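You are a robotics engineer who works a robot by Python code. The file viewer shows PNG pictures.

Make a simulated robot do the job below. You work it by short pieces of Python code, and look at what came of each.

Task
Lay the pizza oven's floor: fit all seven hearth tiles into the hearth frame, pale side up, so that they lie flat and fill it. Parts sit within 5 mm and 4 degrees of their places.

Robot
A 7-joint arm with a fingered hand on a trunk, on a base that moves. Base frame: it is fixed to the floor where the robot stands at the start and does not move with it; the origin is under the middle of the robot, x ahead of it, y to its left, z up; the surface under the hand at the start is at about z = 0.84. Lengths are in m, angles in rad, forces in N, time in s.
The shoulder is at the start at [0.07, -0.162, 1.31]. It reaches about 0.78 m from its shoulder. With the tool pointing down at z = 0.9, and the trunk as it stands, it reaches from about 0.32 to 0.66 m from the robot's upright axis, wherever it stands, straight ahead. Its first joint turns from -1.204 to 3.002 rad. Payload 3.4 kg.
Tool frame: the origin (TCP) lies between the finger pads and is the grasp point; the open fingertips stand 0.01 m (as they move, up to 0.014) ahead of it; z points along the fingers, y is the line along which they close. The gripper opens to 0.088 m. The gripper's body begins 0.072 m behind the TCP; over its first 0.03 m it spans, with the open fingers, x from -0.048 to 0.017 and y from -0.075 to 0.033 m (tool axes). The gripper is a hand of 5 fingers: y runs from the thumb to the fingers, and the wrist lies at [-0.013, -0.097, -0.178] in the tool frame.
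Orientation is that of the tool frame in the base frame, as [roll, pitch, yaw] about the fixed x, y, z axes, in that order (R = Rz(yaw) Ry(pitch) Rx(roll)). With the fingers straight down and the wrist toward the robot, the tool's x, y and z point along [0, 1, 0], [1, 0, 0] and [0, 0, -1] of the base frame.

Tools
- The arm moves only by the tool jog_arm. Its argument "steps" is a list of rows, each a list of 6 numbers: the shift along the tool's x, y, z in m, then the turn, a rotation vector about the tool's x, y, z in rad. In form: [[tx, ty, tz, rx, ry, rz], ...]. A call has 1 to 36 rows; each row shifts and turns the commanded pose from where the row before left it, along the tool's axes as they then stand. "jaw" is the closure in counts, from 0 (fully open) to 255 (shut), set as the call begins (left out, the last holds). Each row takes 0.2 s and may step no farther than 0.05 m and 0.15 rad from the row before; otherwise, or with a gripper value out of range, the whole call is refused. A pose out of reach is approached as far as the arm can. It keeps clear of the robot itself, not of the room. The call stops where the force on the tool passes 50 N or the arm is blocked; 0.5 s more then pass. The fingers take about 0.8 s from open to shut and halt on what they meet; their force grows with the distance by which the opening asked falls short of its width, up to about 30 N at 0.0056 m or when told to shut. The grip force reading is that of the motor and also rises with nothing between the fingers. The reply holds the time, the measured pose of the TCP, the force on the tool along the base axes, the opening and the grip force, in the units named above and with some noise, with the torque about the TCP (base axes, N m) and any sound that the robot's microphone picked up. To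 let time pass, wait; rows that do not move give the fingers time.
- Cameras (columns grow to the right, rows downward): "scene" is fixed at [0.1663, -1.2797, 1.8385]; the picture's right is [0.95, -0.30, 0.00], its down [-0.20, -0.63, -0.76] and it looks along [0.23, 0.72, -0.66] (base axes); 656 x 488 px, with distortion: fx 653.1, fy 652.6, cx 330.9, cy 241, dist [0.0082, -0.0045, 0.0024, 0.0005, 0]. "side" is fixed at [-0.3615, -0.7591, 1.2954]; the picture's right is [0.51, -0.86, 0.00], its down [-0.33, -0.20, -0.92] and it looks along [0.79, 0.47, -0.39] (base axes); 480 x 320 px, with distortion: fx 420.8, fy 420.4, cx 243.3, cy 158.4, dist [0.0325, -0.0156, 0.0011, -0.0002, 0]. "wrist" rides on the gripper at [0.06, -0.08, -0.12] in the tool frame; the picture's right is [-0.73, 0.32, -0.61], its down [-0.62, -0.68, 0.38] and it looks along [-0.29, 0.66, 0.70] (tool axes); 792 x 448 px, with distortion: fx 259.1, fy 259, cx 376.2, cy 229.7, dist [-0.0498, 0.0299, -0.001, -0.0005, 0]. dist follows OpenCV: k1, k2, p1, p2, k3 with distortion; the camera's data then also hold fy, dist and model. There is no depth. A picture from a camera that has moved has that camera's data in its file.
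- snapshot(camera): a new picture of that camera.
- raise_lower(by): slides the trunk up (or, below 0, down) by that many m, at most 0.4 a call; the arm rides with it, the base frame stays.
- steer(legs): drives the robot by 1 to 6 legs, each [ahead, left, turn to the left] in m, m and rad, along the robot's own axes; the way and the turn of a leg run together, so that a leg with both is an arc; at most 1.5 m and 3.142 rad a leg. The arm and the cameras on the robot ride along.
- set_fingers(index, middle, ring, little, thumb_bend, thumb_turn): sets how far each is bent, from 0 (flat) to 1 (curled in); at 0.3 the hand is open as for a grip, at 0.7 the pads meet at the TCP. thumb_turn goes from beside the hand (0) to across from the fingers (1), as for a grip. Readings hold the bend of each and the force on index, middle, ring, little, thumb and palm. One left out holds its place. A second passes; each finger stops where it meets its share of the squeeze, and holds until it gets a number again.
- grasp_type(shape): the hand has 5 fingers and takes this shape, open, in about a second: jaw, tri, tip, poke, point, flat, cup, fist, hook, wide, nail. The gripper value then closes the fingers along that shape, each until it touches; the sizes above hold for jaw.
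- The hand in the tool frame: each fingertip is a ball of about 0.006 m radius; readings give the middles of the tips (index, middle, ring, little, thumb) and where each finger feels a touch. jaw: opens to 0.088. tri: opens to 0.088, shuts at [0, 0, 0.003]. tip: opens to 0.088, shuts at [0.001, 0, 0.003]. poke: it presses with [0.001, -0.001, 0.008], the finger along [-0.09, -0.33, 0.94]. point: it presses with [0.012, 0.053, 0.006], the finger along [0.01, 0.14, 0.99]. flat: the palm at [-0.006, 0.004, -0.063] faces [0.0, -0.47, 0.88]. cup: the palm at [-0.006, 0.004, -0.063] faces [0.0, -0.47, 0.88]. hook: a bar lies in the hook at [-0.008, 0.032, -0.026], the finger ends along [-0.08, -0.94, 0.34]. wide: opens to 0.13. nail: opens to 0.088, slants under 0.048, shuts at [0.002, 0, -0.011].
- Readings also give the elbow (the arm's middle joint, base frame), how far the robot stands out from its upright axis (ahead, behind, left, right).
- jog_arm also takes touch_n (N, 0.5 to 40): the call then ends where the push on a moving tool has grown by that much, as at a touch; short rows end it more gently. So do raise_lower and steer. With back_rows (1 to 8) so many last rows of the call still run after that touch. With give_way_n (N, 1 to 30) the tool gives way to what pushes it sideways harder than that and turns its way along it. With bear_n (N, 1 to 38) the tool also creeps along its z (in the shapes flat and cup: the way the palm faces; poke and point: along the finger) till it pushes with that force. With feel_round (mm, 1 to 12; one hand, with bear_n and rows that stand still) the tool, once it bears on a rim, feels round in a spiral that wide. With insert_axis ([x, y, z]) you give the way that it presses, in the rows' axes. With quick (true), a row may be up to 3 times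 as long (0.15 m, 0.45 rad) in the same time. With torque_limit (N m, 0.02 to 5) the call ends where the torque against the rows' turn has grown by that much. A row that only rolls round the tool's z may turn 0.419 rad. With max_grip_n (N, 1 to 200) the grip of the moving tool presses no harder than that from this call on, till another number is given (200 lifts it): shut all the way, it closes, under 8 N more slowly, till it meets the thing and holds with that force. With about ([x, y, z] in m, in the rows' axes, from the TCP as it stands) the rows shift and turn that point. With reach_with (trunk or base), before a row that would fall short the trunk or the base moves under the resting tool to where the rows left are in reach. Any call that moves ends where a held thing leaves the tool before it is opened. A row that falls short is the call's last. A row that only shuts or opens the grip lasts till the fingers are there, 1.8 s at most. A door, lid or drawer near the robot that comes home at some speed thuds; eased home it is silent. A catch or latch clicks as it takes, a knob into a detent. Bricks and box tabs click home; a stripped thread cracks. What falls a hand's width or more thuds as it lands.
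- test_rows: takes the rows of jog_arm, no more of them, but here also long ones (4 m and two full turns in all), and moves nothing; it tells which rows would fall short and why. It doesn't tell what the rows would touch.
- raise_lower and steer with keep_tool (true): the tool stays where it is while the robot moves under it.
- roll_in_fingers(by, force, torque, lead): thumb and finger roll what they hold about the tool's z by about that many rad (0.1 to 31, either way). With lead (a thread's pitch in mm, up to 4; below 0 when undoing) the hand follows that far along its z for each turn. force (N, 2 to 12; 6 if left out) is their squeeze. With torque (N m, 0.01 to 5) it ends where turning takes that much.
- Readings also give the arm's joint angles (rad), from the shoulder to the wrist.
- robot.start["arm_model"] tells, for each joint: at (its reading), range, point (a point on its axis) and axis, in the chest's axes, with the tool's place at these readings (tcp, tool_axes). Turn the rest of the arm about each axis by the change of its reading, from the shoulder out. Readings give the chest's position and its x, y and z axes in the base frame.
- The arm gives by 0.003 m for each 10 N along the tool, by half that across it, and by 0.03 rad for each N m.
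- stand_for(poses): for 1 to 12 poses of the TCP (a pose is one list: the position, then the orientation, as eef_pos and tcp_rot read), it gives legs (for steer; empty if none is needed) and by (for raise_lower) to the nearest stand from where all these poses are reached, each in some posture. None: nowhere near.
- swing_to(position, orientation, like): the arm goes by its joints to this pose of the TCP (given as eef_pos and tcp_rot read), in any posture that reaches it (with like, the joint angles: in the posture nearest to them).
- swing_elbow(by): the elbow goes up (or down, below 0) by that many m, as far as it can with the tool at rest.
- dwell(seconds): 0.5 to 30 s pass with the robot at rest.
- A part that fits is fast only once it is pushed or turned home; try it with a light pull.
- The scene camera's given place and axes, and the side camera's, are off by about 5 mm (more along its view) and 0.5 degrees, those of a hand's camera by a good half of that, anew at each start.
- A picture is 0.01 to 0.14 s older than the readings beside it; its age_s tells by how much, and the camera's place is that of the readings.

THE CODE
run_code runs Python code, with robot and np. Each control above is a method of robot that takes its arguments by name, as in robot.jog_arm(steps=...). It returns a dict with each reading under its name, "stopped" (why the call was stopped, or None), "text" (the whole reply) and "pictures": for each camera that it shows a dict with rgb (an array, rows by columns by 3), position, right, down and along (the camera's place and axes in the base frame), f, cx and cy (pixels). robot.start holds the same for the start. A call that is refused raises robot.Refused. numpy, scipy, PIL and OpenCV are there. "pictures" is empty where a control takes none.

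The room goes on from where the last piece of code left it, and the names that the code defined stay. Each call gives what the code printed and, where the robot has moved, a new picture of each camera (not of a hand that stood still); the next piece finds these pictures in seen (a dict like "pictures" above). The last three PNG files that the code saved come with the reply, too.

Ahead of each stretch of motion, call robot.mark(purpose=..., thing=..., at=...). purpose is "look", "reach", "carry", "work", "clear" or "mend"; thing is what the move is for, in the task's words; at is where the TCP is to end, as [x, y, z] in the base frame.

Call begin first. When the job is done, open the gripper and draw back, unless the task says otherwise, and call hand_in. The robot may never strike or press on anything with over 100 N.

Request:
begin()

```text
The code runs in /workdir/runs/start0.
time_s: 0.0
eef_pos: [0.2679, -0.441, 1.1254]
tcp_rot: [-3.14, -0.001, 1.571]
wrist_force: [1.0, 1.2, 1.2]
ft_torque: [-0.03, 0.03, -0.02]
grip_width: 0.0872
grip_force: 0.1
shape: jaw
bend: [0.3, 0.3, 0.3, 0.3, 0.3, 0.97]
finger forces: [0.0, 0.0, 0.0, 0.0, 0.0, 0.1]
fingertips: [[0.0051, 0.0495, 0.0021], [-0.0089, 0.0501, 0.0031], [-0.023, 0.0499, -0.0005], [-0.0352, 0.0477, -0.0163], [0.0005, -0.0498, 0.0009]]
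joint angles: [1.388, 2.203, -1.518, 2.224, 1.578, -0.782, 0.03]
elbow: [-0.0874, -0.4281, 1.3402]
trunk travel left (down, up): [-0.796, 0.144]
robot x, y, heading: [-0.001, 0.0023, -0.001]
stands out: [0.332, 0.261, 0.261, 0.506]
chest position: [-0.0004, -0.0037, 1.3101]
chest axes: [[1.0, 0.0, 0.0007], [0.0, 1.0, 0.0025], [-0.0007, -0.0025, 1.0]]
at 0 s; pictures: scene, wrist, side
```

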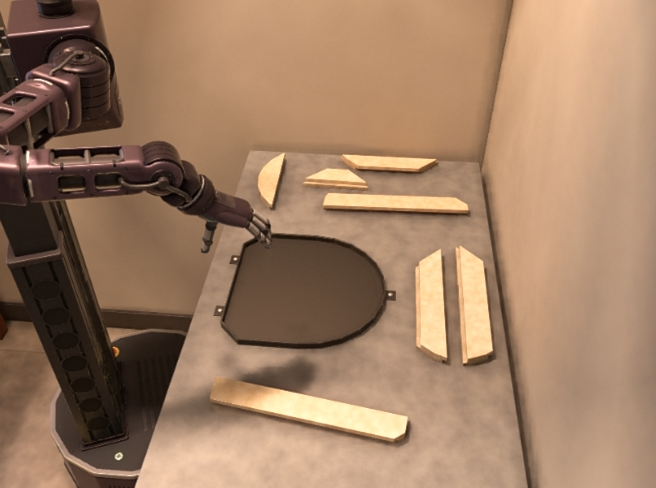

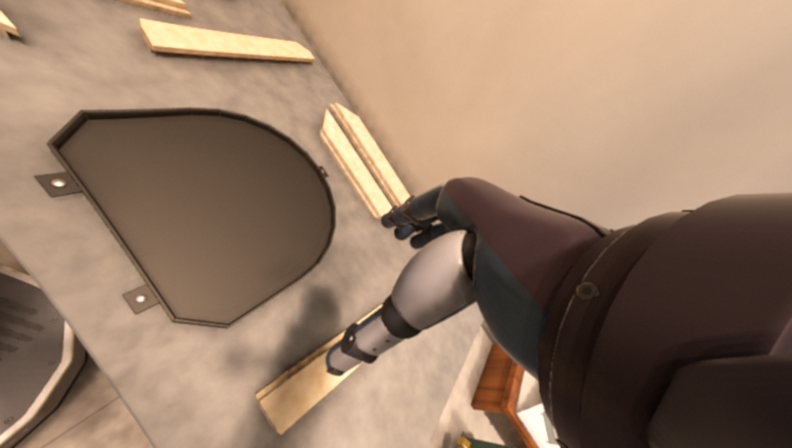

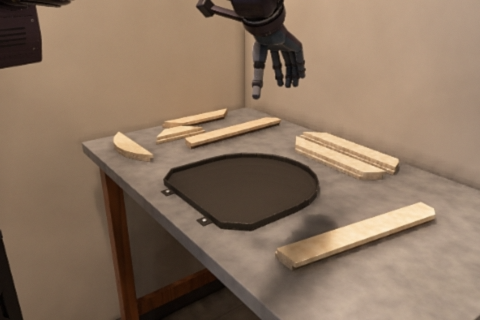

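```python
import numpy as np, cv2, json
from PIL import Image
S=robot.start
print(S.keys())
for k,v in S.items():
    if k not in('pictures','text'): print(k,v)
for n,p in S['pictures'].items():
    print(n,{k:(v if k!='rgb' else v.shape) for k,v in p.items()})
def up(img,box,s,fn):
    x0,y0,x1,y1=box
    im=Image.fromarray(img[y0:y1,x0:x1]).resize(((x1-x0)*s,(y1-y0)*s),Image.BICUBIC); im.save(fn)
P=S['pictures']
up(P['scene']['rgb'],(230,130,500,240),5,'a.png')
up(P['scene']['rgb'],(380,230,520,380),7,'b.png')
up(P['scene']['rgb'],(190,210,430,460),5,'c.png')
```

```text
dict_keys(['stopped', 'text', 'time_s', 'eef_pos', 'tcp_rot', 'wrist_force', 'ft_torque', 'grip_width', 'grip_force', 'shape', 'bend', 'finger forces', 'fingertips', 'joint angles', 'elbow', 'trunk travel left (down, up)', 'robot x, y, heading', 'stands out', 'chest position', 'chest axes', 'pictures', 'arm_model'])
stopped None
time_s 0.0
eef_pos [0.2679, -0.441, 1.1254]
tcp_rot [-3.14, -0.001, 1.571]
wrist_force [1.0, 1.2, 1.2]
ft_torque [-0.03, 0.03, -0.02]
grip_width 0.0872
grip_force 0.1
shape jaw
bend [0.3, 0.3, 0.3, 0.3, 0.3, 0.97]
finger forces [0.0, 0.0, 0.0, 0.0, 0.0, 0.1]
fingertips [[0.0051, 0.0495, 0.0021], [-0.0089, 0.0501, 0.0031], [-0.023, 0.0499, -0.0005], [-0.0352, 0.0477, -0.0163], [0.0005, -0.0498, 0.0009]]
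joint angles [1.388, 2.203, -1.518, 2.224, 1.578, -0.782, 0.03]
elbow [-0.0874, -0.4281, 1.3402]
trunk travel left (down, up) [-0.796, 0.144]
robot x, y, heading [-0.001, 0.0023, -0.001]
stands out [0.332, 0.261, 0.261, 0.506]
chest position [-0.0004, -0.0037, 1.3101]
chest axes [[1.0, 0.0, 0.0007], [0.0, 1.0, 0.0025], [-0.0007, -0.0025, 1.0]]
arm_model {'at': [1.38754, 2.20348, -1.51931, 2.22407, 1.57848, -0.78278, 0.02967], 'range': [[-1.15192, 2.96706], [-0.40143, 2.56563], [-2.56563, 2.56563], [0.03491, 2.51327], [-2.86234, 2.86234], [-1.41372, 1.41372], [-3.00197, 3.00197]], 'point': [[0.071, -0.0919, 0.0002], [0.071, -0.1584, 0.0003], [0.0171, -0.2332, 0.0106], [-0.0858, -0.4244, 0.0317], [-0.0024, -0.4511, 0.0206], [0.1733, -0.4474, -0.0047], [0.2064, -0.4476, -0.0487]], 'axis': [[0.0, -1.0, 0.0025], [-0.183, -0.0024, -0.9831], [-0.5813, -0.8062, 0.1102], [0.1419, 0.0329, 0.9893], [0.9896, 0.0208, -0.1426], [0.0242, -0.9995, 0.0219], [0.6013, -0.003, -0.799]], 'slides': [False, False, False, False, False, False, False], 'tcp': [0.27, -0.4355, -0.1827], 'tool_axes': [[-0.0004, 1.0, -0.004], [1.0, 0.0004, -0.0006], [-0.0006, -0.004, -1.0]]}
scene {'position': array([ 0.1663, -1.2797,  1.8385]), 'right': array([ 0.9539, -0.3002,  0.    ]), 'down': array([-0.1967, -0.6251, -0.7554]), 'along': array([ 0.2268,  0.7205, -0.6553]), 'f': 653.1, 'cx': 330.9, 'cy': 241.0, 'fy': 652.6, 'dist': array([ 0.0082, -0.0045,  0.0024,  0.0005,  0.    ]), 'model': 'radial', 'age_s': 0.097, 'rgb': (488, 656, 3)}
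wrist {'position': array([ 0.1866, -0.382 ,  1.2455]), 'right': array([ 0.3237, -0.7263,  0.6064]), 'down': array([-0.6809, -0.6239, -0.3837]), 'along': array([ 0.657 , -0.2886, -0.6965]), 'f': 259.1, 'cx': 376.2, 'cy': 229.7, 'fy': 259.0, 'dist': array([-0.0498,  0.0299, -0.001 , -0.0005,  0.    ]), 'model': 'radial', 'age_s': 0.033, 'rgb': (448, 792, 3)}
side {'position': array([-0.3615, -0.7591,  1.2954]), 'right': array([ 0.5106, -0.8598,  0.    ]), 'down': array([-0.3326, -0.1975, -0.9221]), 'along': array([ 0.7929,  0.4708, -0.3869]), 'f': 420.8, 'cx': 243.3, 'cy': 158.4, 'fy': 420.4, 'dist': array([ 0.0325, -0.0156,  0.0011, -0.0002,  0.    ]), 'model': 'radial', 'age_s': 0.115, 'rgb': (320, 480, 3)}
at 0 s; pictures: a.png, b.png, c.png
```

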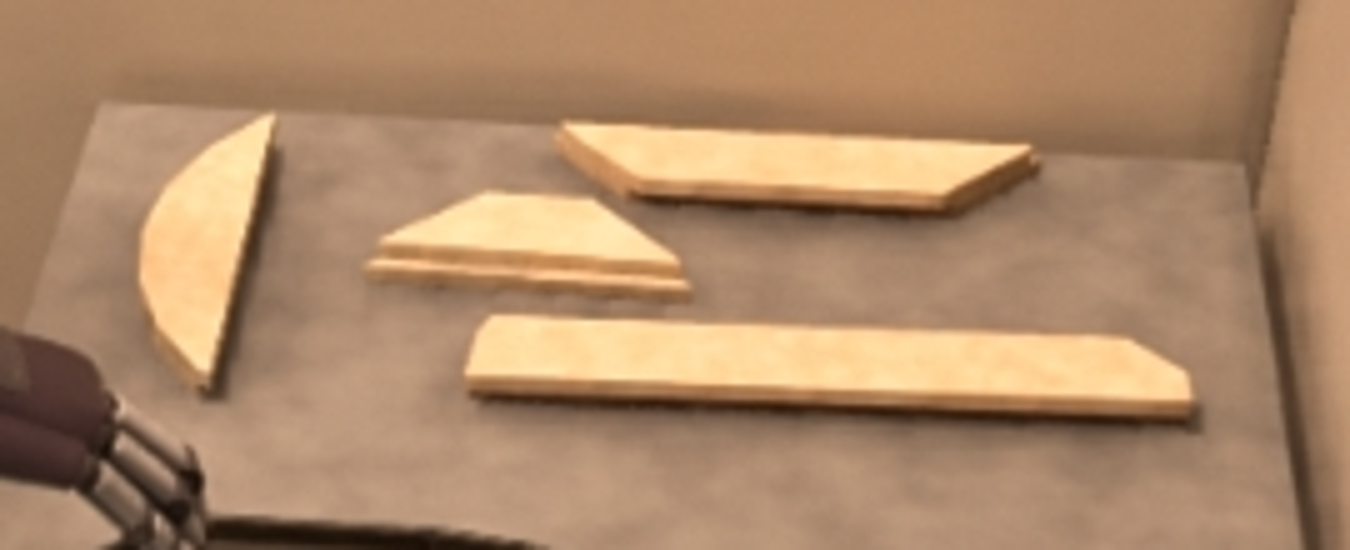

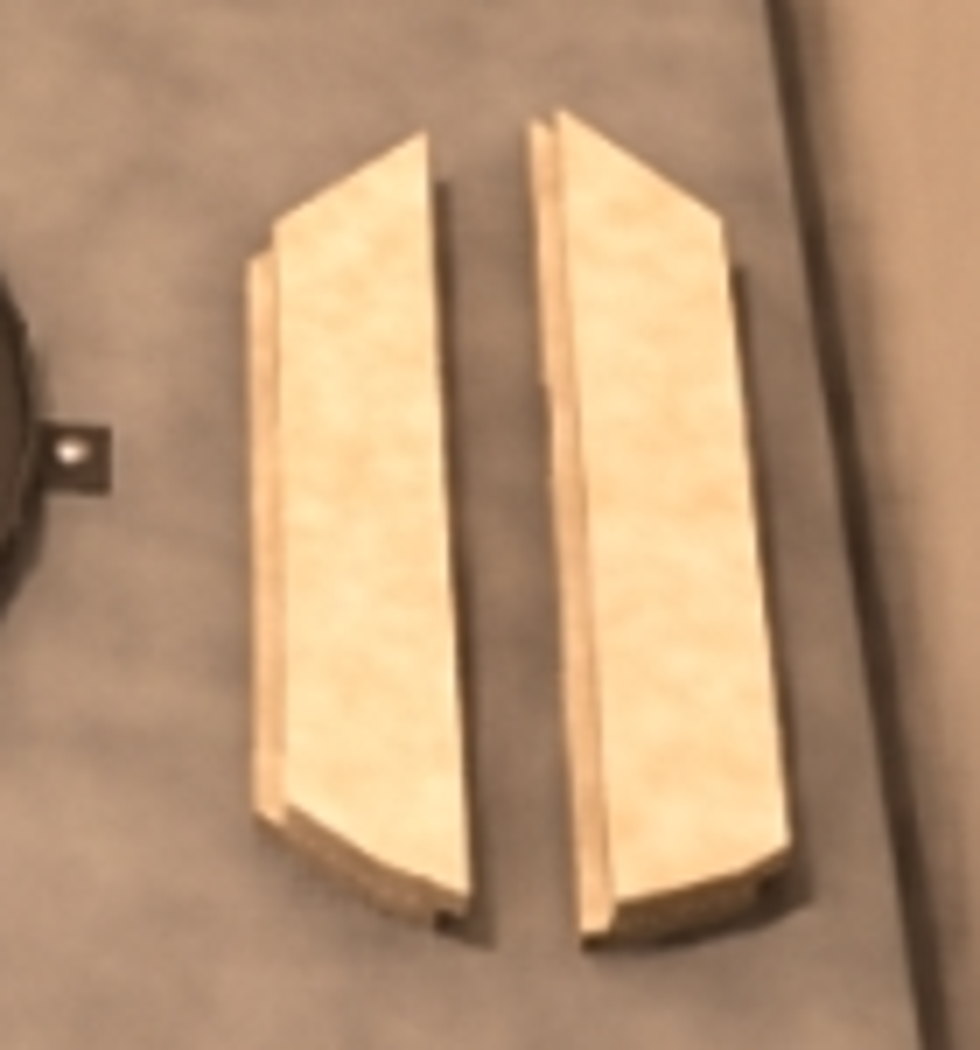

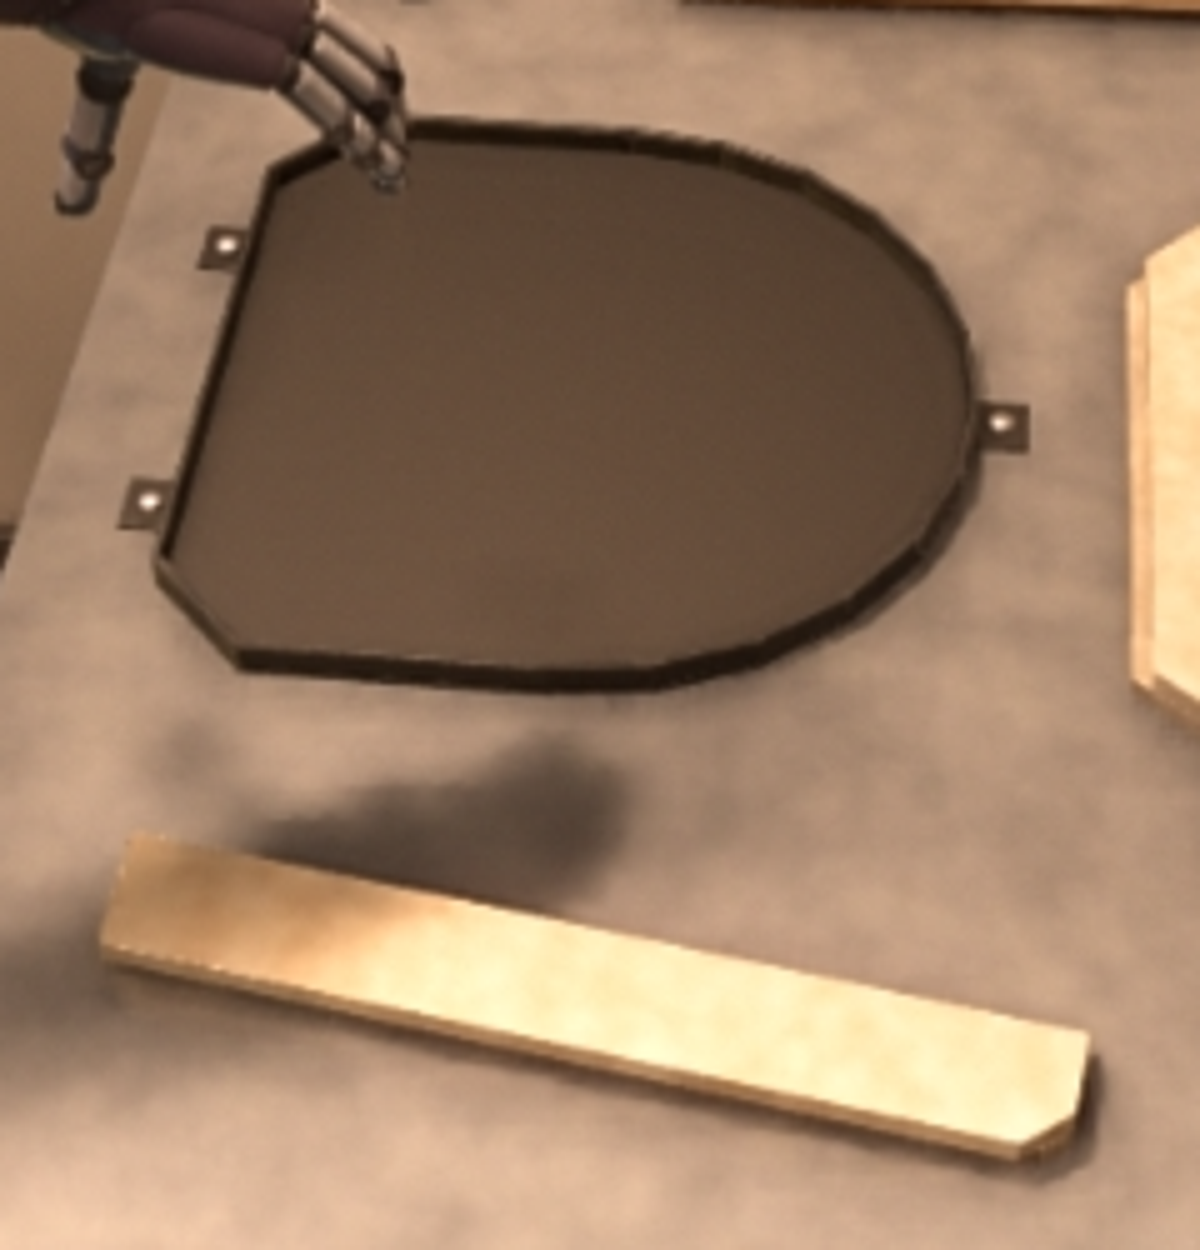

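```python
def snap(cam,n=1):
    ims=[];p=None
    for i in range(n):
        r=robot.snapshot(camera=cam)
        p=r['pictures'][cam]; ims.append(p['rgb'].astype(np.float32))
    p=dict(p); p['rgb']=np.clip(np.mean(ims,0),0,255).astype(np.uint8); p['f32']=np.mean(ims,0)
    return p
def proj(p,X):
    X=np.asarray(X,float); d=X-np.asarray(p['position'])
    x=d@np.asarray(p['right']); y=d@np.asarray(p['down']); z=d@np.asarray(p['along'])
    x=x/z;y=y/z
    k1,k2,p1,p2,k3=p['dist']; r2=x*x+y*y
    g=1+k1*r2+k2*r2*r2+k3*r2**3
    xd=x*g+2*p1*x*y+p2*(r2+2*x*x); yd=y*g+p1*(r2+2*y*y)+2*p2*x*y
    return np.stack([p['f']*xd+p['cx'],p['fy']*yd+p['cy']],-1)
def ray(p,uv):
    uv=np.asarray(uv,float).reshape(-1,1,2)
    K=np.array([[p['f'],0,p['cx']],[0,p['fy'],p['cy']],[0,0,1]])
    n=cv2.undistortPointsIter(uv,K,np.asarray(p['dist'],float),None,None,(3,50,1e-10)).reshape(-1,2)
    d=n[:,:1]*np.asarray(p['right'])+n[:,1:]*np.asarray(p['down'])+np.asarray(p['along'])
    return d/np.linalg.norm(d,axis=1,keepdims=True)
def onz(p,uv,z):
    d=ray(p,uv); o=np.asarray(p['position']); t=(z-o[2])/d[:,2]
    return o+d*t[:,None]
def ortho(p,z,xr,yr,res=0.001):
    # image: right = +x, up = +y
    xs=np.arange(xr[0],xr[1],res); ys=np.arange(yr[1],yr[0],-res)
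    Xg,Yg=np.meshgrid(xs,ys); X=np.stack([Xg,Yg,np.full_like(Xg,z)],-1)
    uv=proj(p,X).astype(np.float32)
    front=((X-p['position'])@p['along'])>0.01
    im=cv2.remap(p['rgb'],uv[...,0],uv[...,1],cv2.INTER_CUBIC); im[~front]=0
    return im
def grid(im,xr,yr,res,step=0.05):
    im=im.copy()
    for x in np.arange(np.ceil(xr[0]/step)*step,xr[1],step):
        u=int(round((x-xr[0])/res)); cv2.line(im,(u,0),(u,8),(0,255,255),1); cv2.putText(im,'%.2f'%x,(u-14,20),0,0.35,(0,255,255),1)
        for y in np.arange(np.ceil(yr[0]/step)*step,yr[1],step):
            v=int(round((yr[1]-y)/res)); cv2.circle(im,(u,v),1,(0,255,255),-1)
    for y in np.arange(np.ceil(yr[0]/step)*step,yr[1],step):
        v=int(round((yr[1]-y)/res)); cv2.putText(im,'%.2f'%y,(2,v+4),0,0.35,(0,255,255),1)
    return im
sc0=snap('scene',8); sd0=snap('side',8); wr0=snap('wrist',8)
xr=(0.15,1.0);yr=(-0.75,0.5)
Image.fromarray(grid(ortho(sc0,0.856,xr,yr),xr,yr,0.001)).save('a.png')
Image.fromarray(grid(ortho(sd0,0.856,xr,yr),xr,yr,0.001)).save('b.png')
Image.fromarray(grid(ortho(wr0,0.856,xr,yr),xr,yr,0.001)).save('c.png')
print(robot.snapshot(camera='side')['text'])
```

```text
taken
at 0 s; pictures: a.png, b.png, c.png
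```

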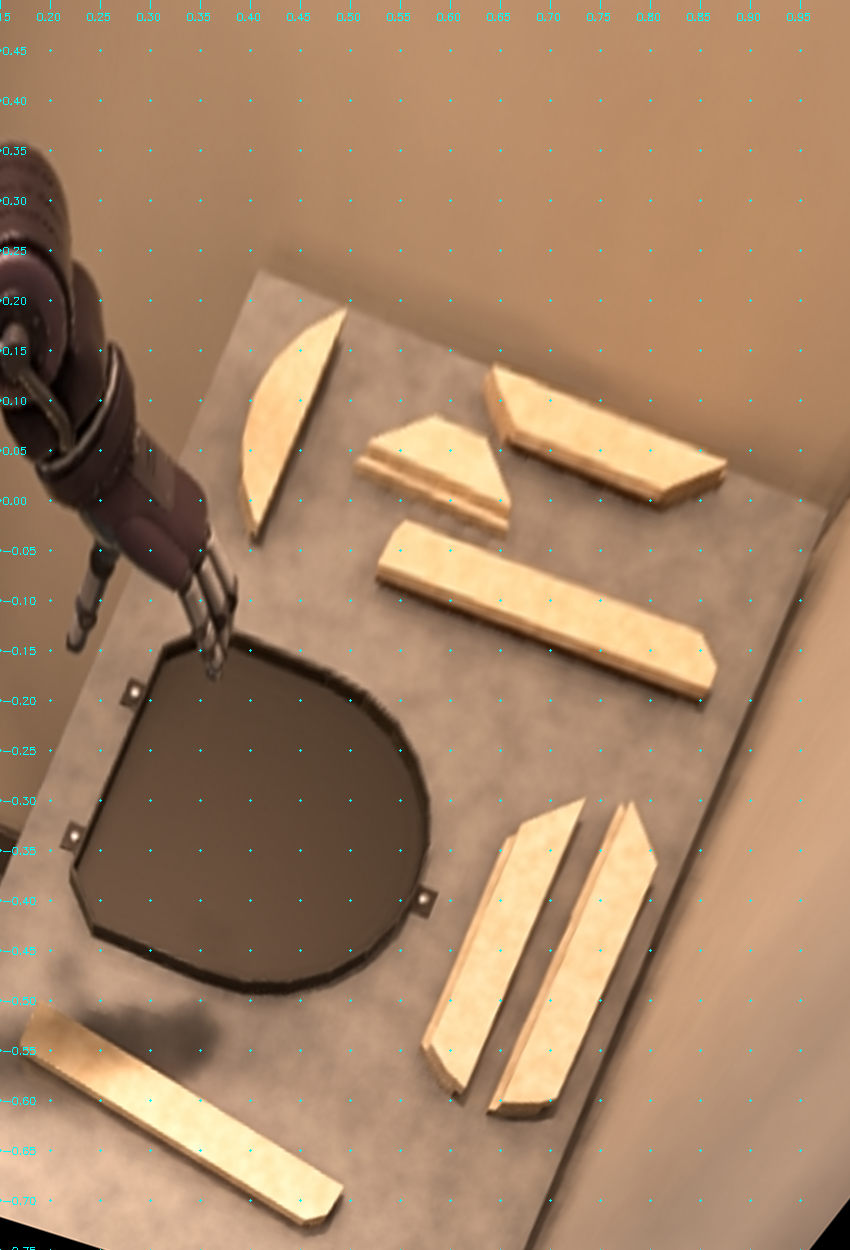

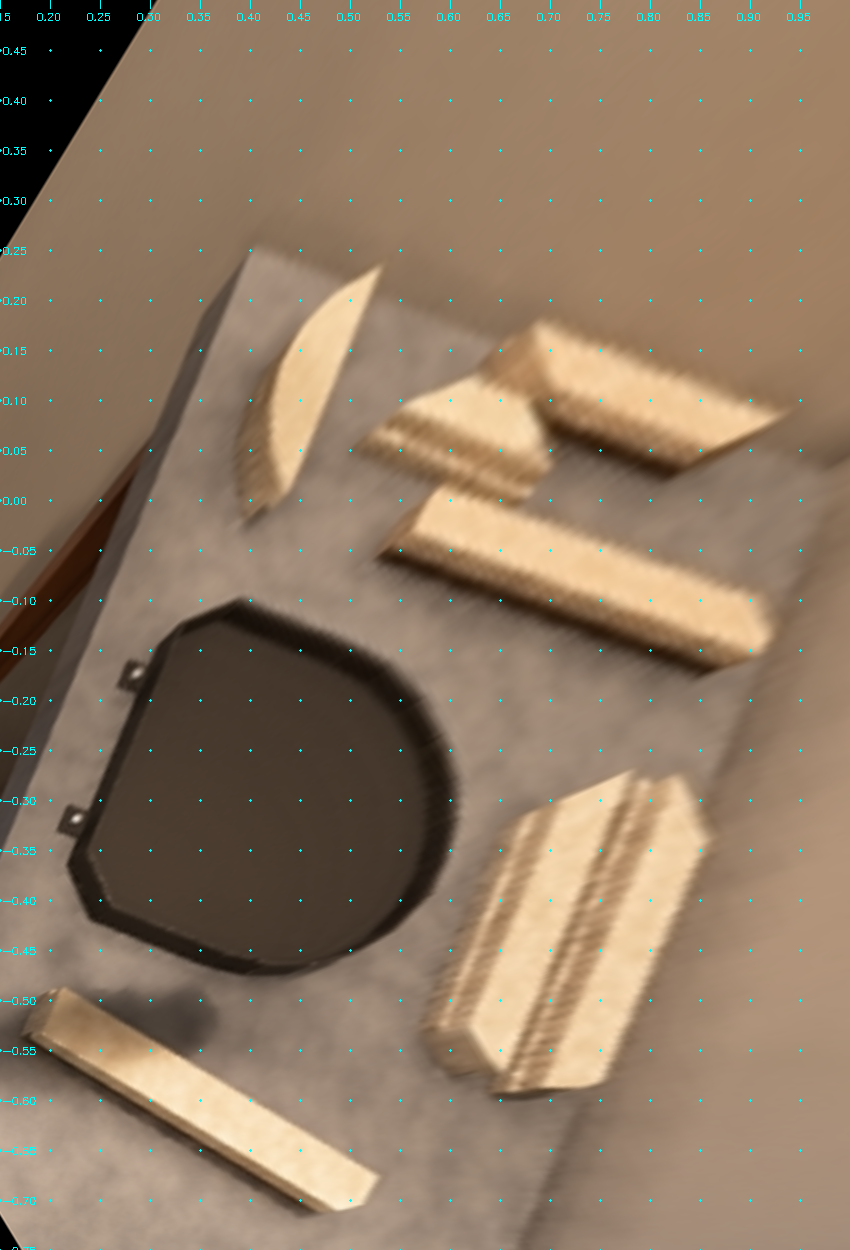

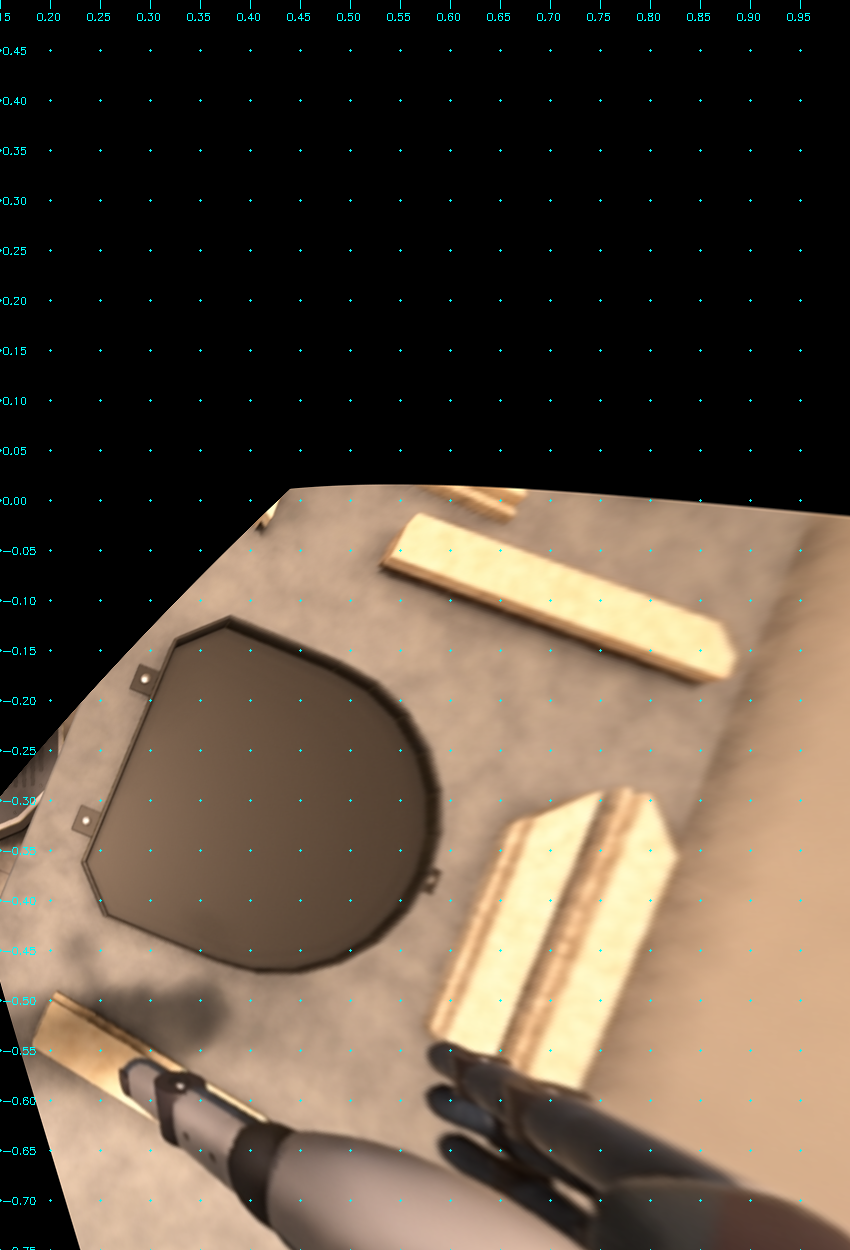

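```python
def crop(p,box,s,fn=None,gamma=1.0,marks=None,lines=None,ticks=10):
    x0,y0,x1,y1=box
    src=p['f32'] if 'f32' in p else p['rgb'].astype(np.float32)
    W=int((x1-x0)*s);H=int((y1-y0)*s)
    M=np.array([[1/s,0,x0],[0,1/s,y0]],float)
    im=cv2.warpAffine(src,M,(W,H),flags=cv2.INTER_CUBIC|cv2.WARP_INVERSE_MAP)
    im=(np.clip(im/255,0,1)**gamma*255).astype(np.uint8).copy()
    if ticks:
        for x in range(int(np.ceil(x0/ticks))*ticks,int(x1),ticks):
            u=int((x-x0)*s); cv2.line(im,(u,0),(u,6),(0,255,255),1); cv2.putText(im,str(x),(u-10,17),0,0.35,(0,255,255),1)
        for y in range(int(np.ceil(y0/ticks))*ticks,int(y1),ticks):
            v=int((y-y0)*s); cv2.line(im,(0,v),(6,v),(0,255,255),1); cv2.putText(im,str(y),(8,v+4),0,0.35,(0,255,255),1)
    if lines is not None:
        for L in lines:
            col=(0,255,0)
            if isinstance(L,tuple): L,col=L
            q=((np.asarray(L)-[x0,y0])*s*16).round().astype(np.int32)
            cv2.polylines(im,[q],False,col,1,cv2.LINE_AA,4)
    if marks is not None:
        for m in marks:
            q=((np.asarray(m)-[x0,y0])*s).round().astype(int); cv2.circle(im,(int(q[0]),int(q[1])),2,(255,0,0),-1)
    if fn: Image.fromarray(im).save(fn)
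    return im
crop(sd0,(100,95,300,175),7,'a.png')
crop(sd0,(260,120,450,280),7,'b.png')
crop(wr0,(20,90,350,340),4,'c.png',gamma=0.6,ticks=20)
```

```text
at 0 s; pictures: a.png, b.png, c.png
```

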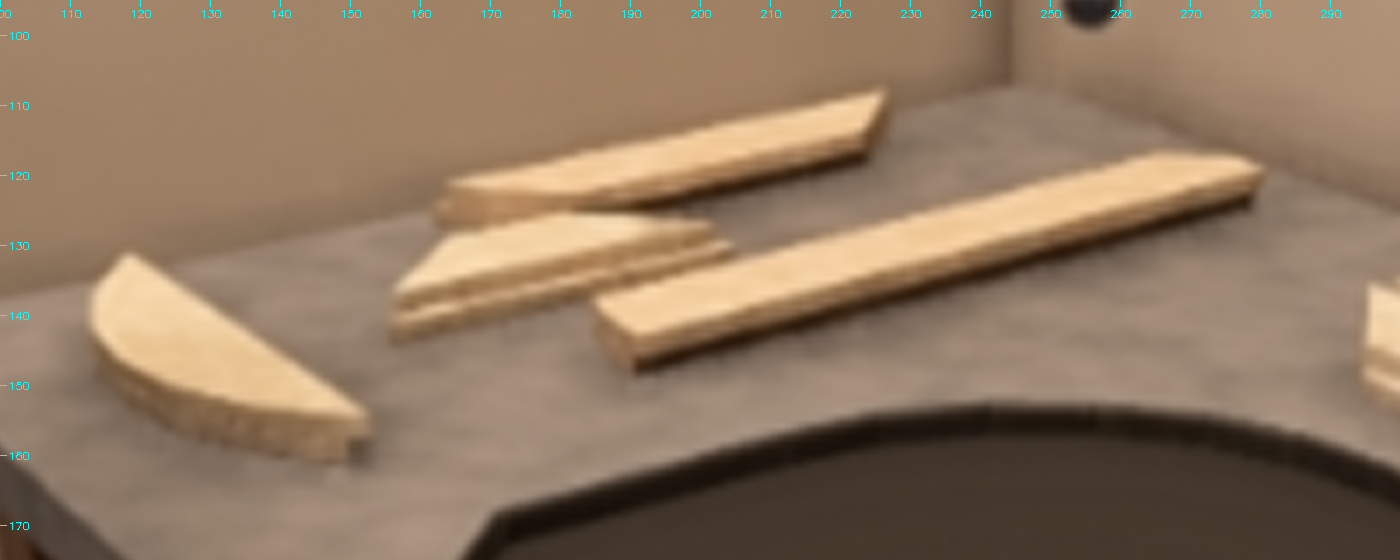

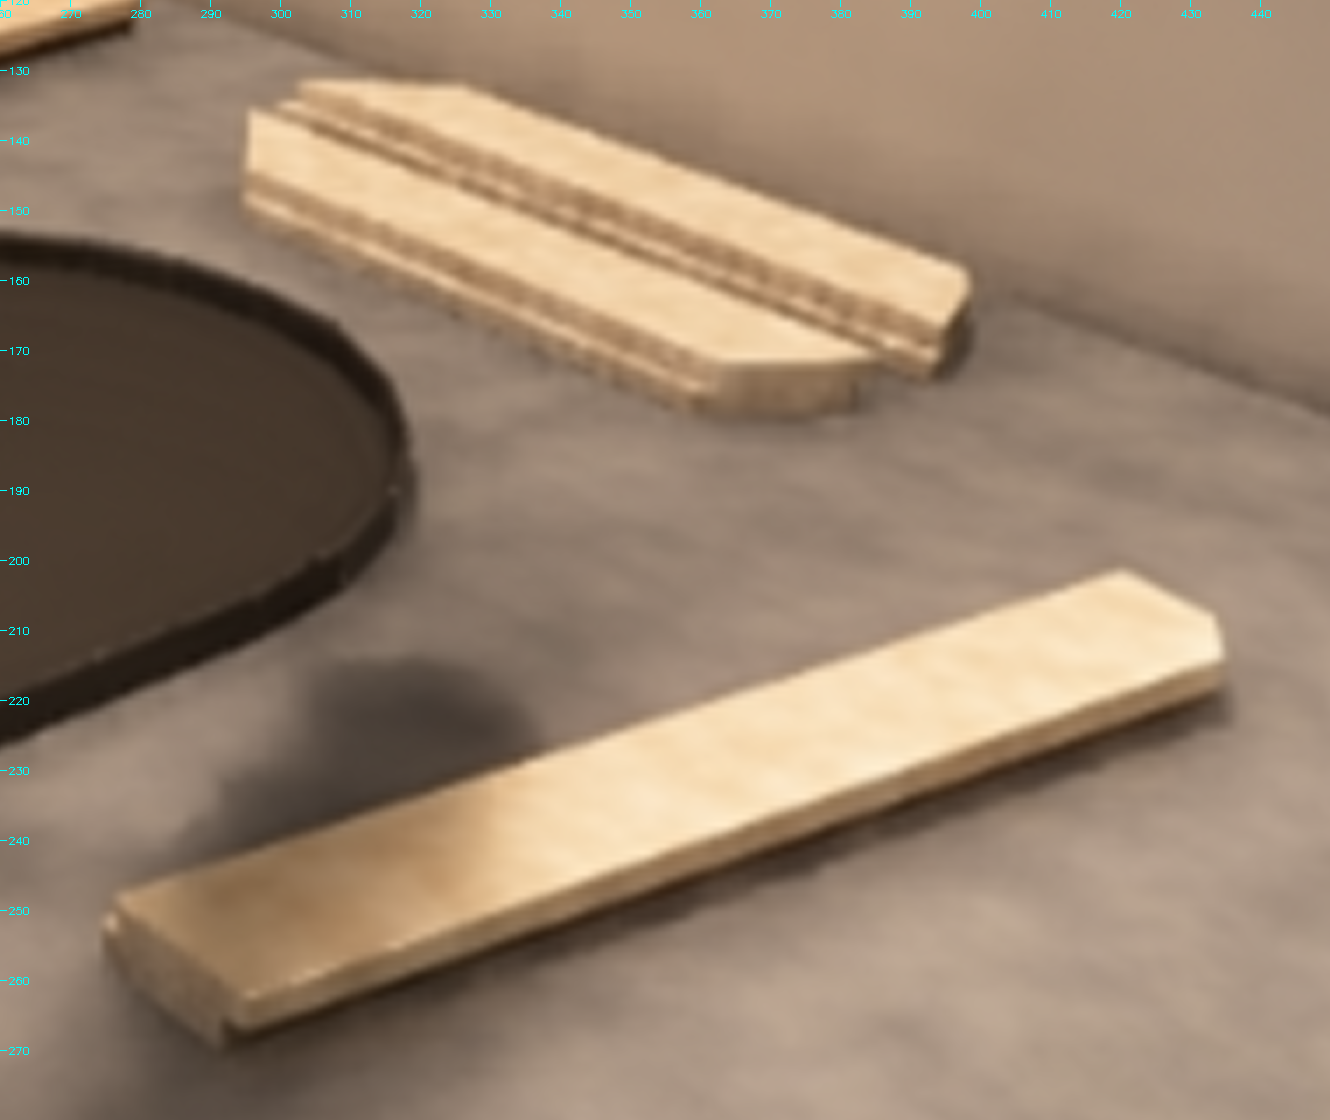

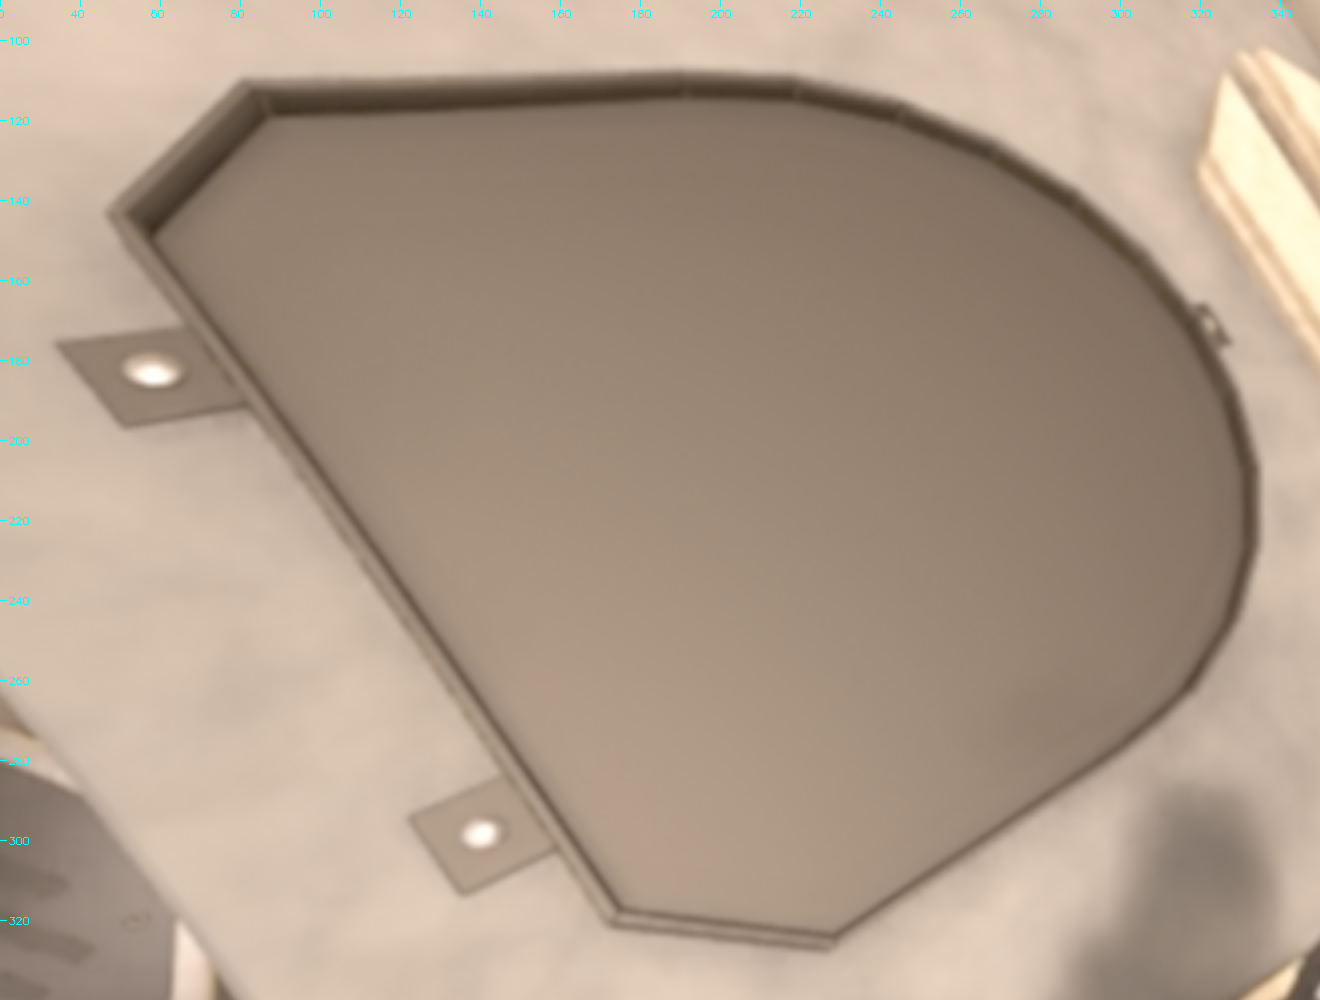

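```python
crop(sc0,(245,140,480,225),6,'a.png')
crop(sc0,(380,235,510,375),8,'b.png')
crop(sc0,(200,220,420,450),5.5,'c.png',gamma=0.8)
```

```text
at 0 s; pictures: a.png, b.png, c.png
```

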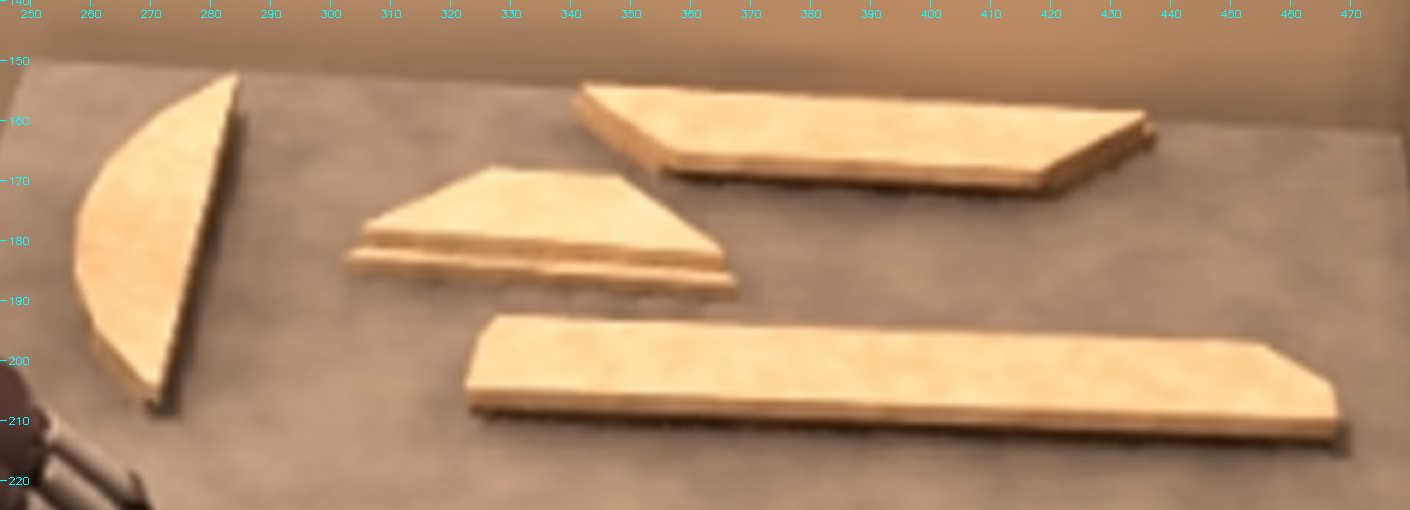

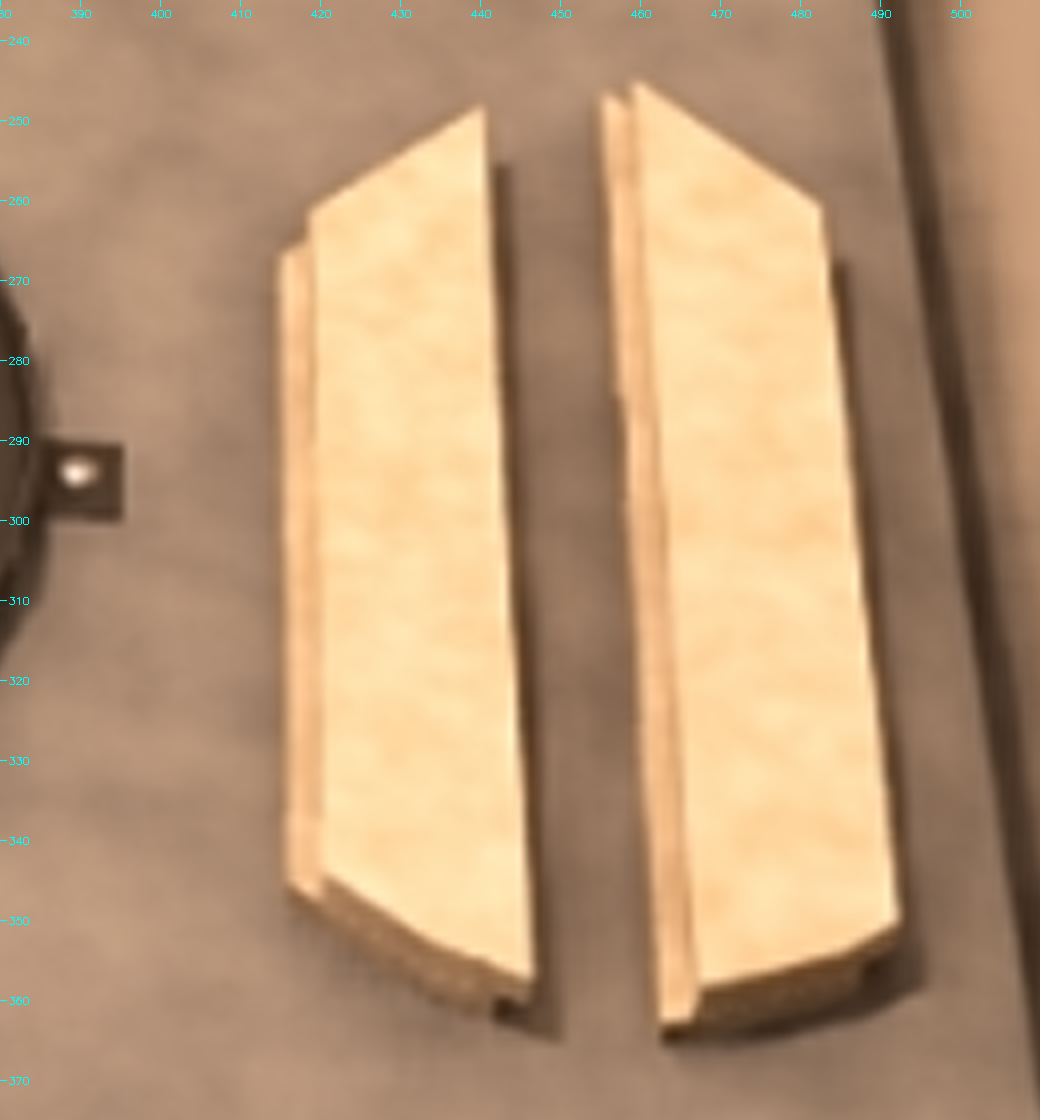

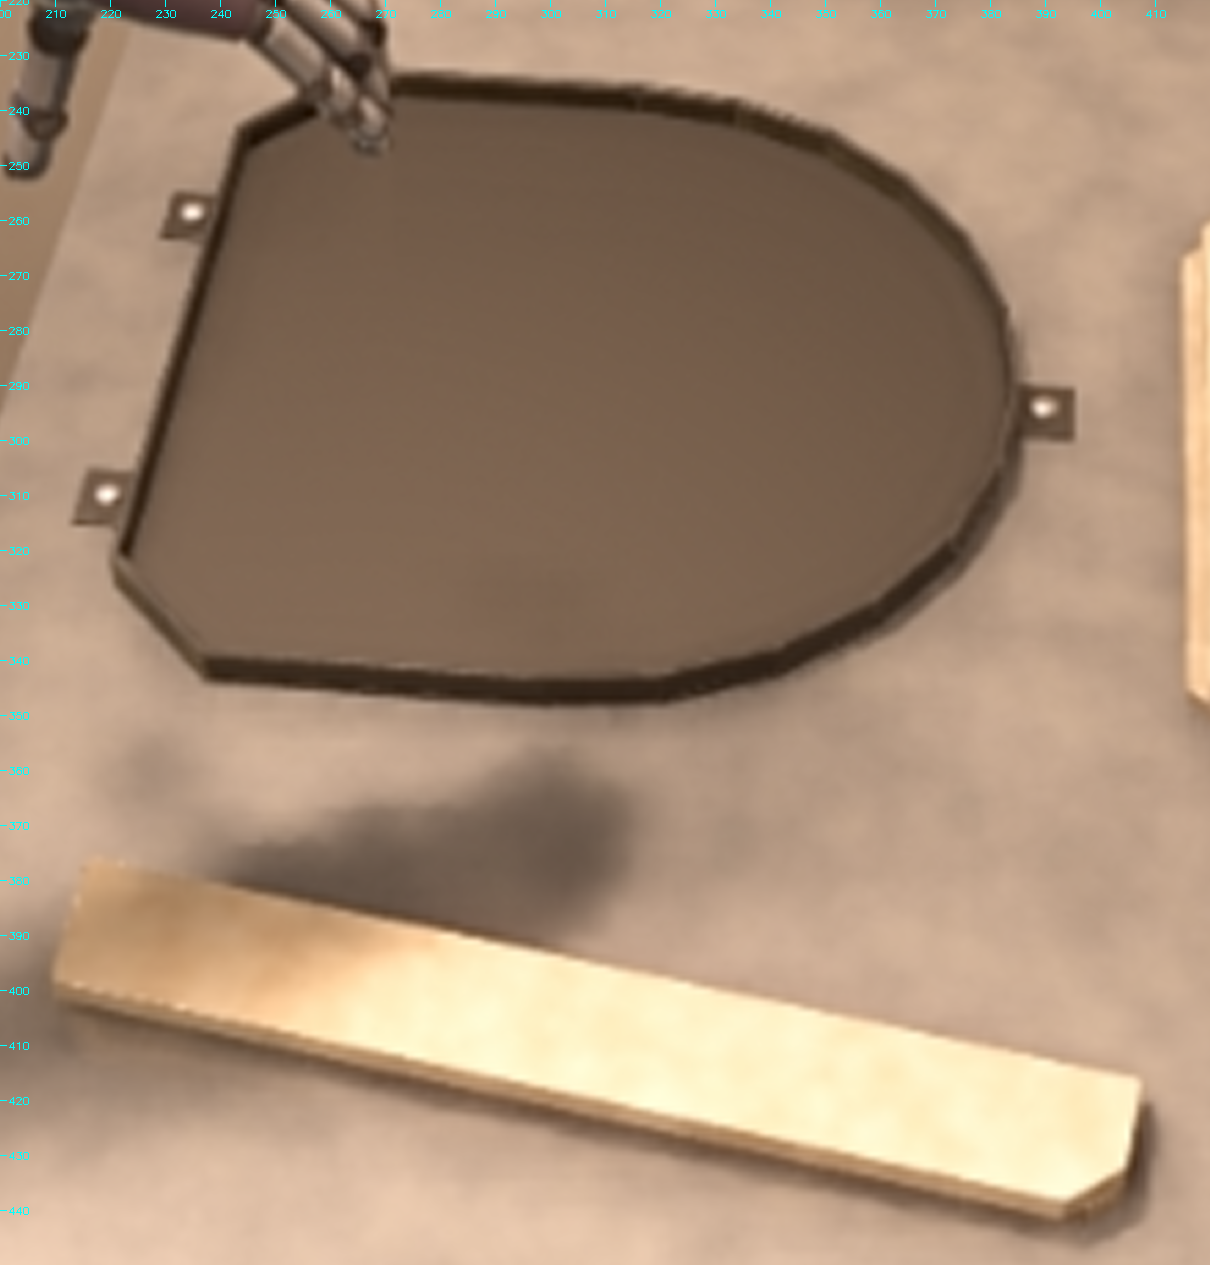

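```python
crop(wr0,(0,0,350,80),4,'a.png',ticks=20)
crop(wr0,(240,90,420,448),3.5,'b.png',ticks=20)
crop(sd0,(150,145,330,240),7.5,'c.png',gamma=0.6)
```

```text
at 0 s; pictures: a.png, b.png, c.png
```

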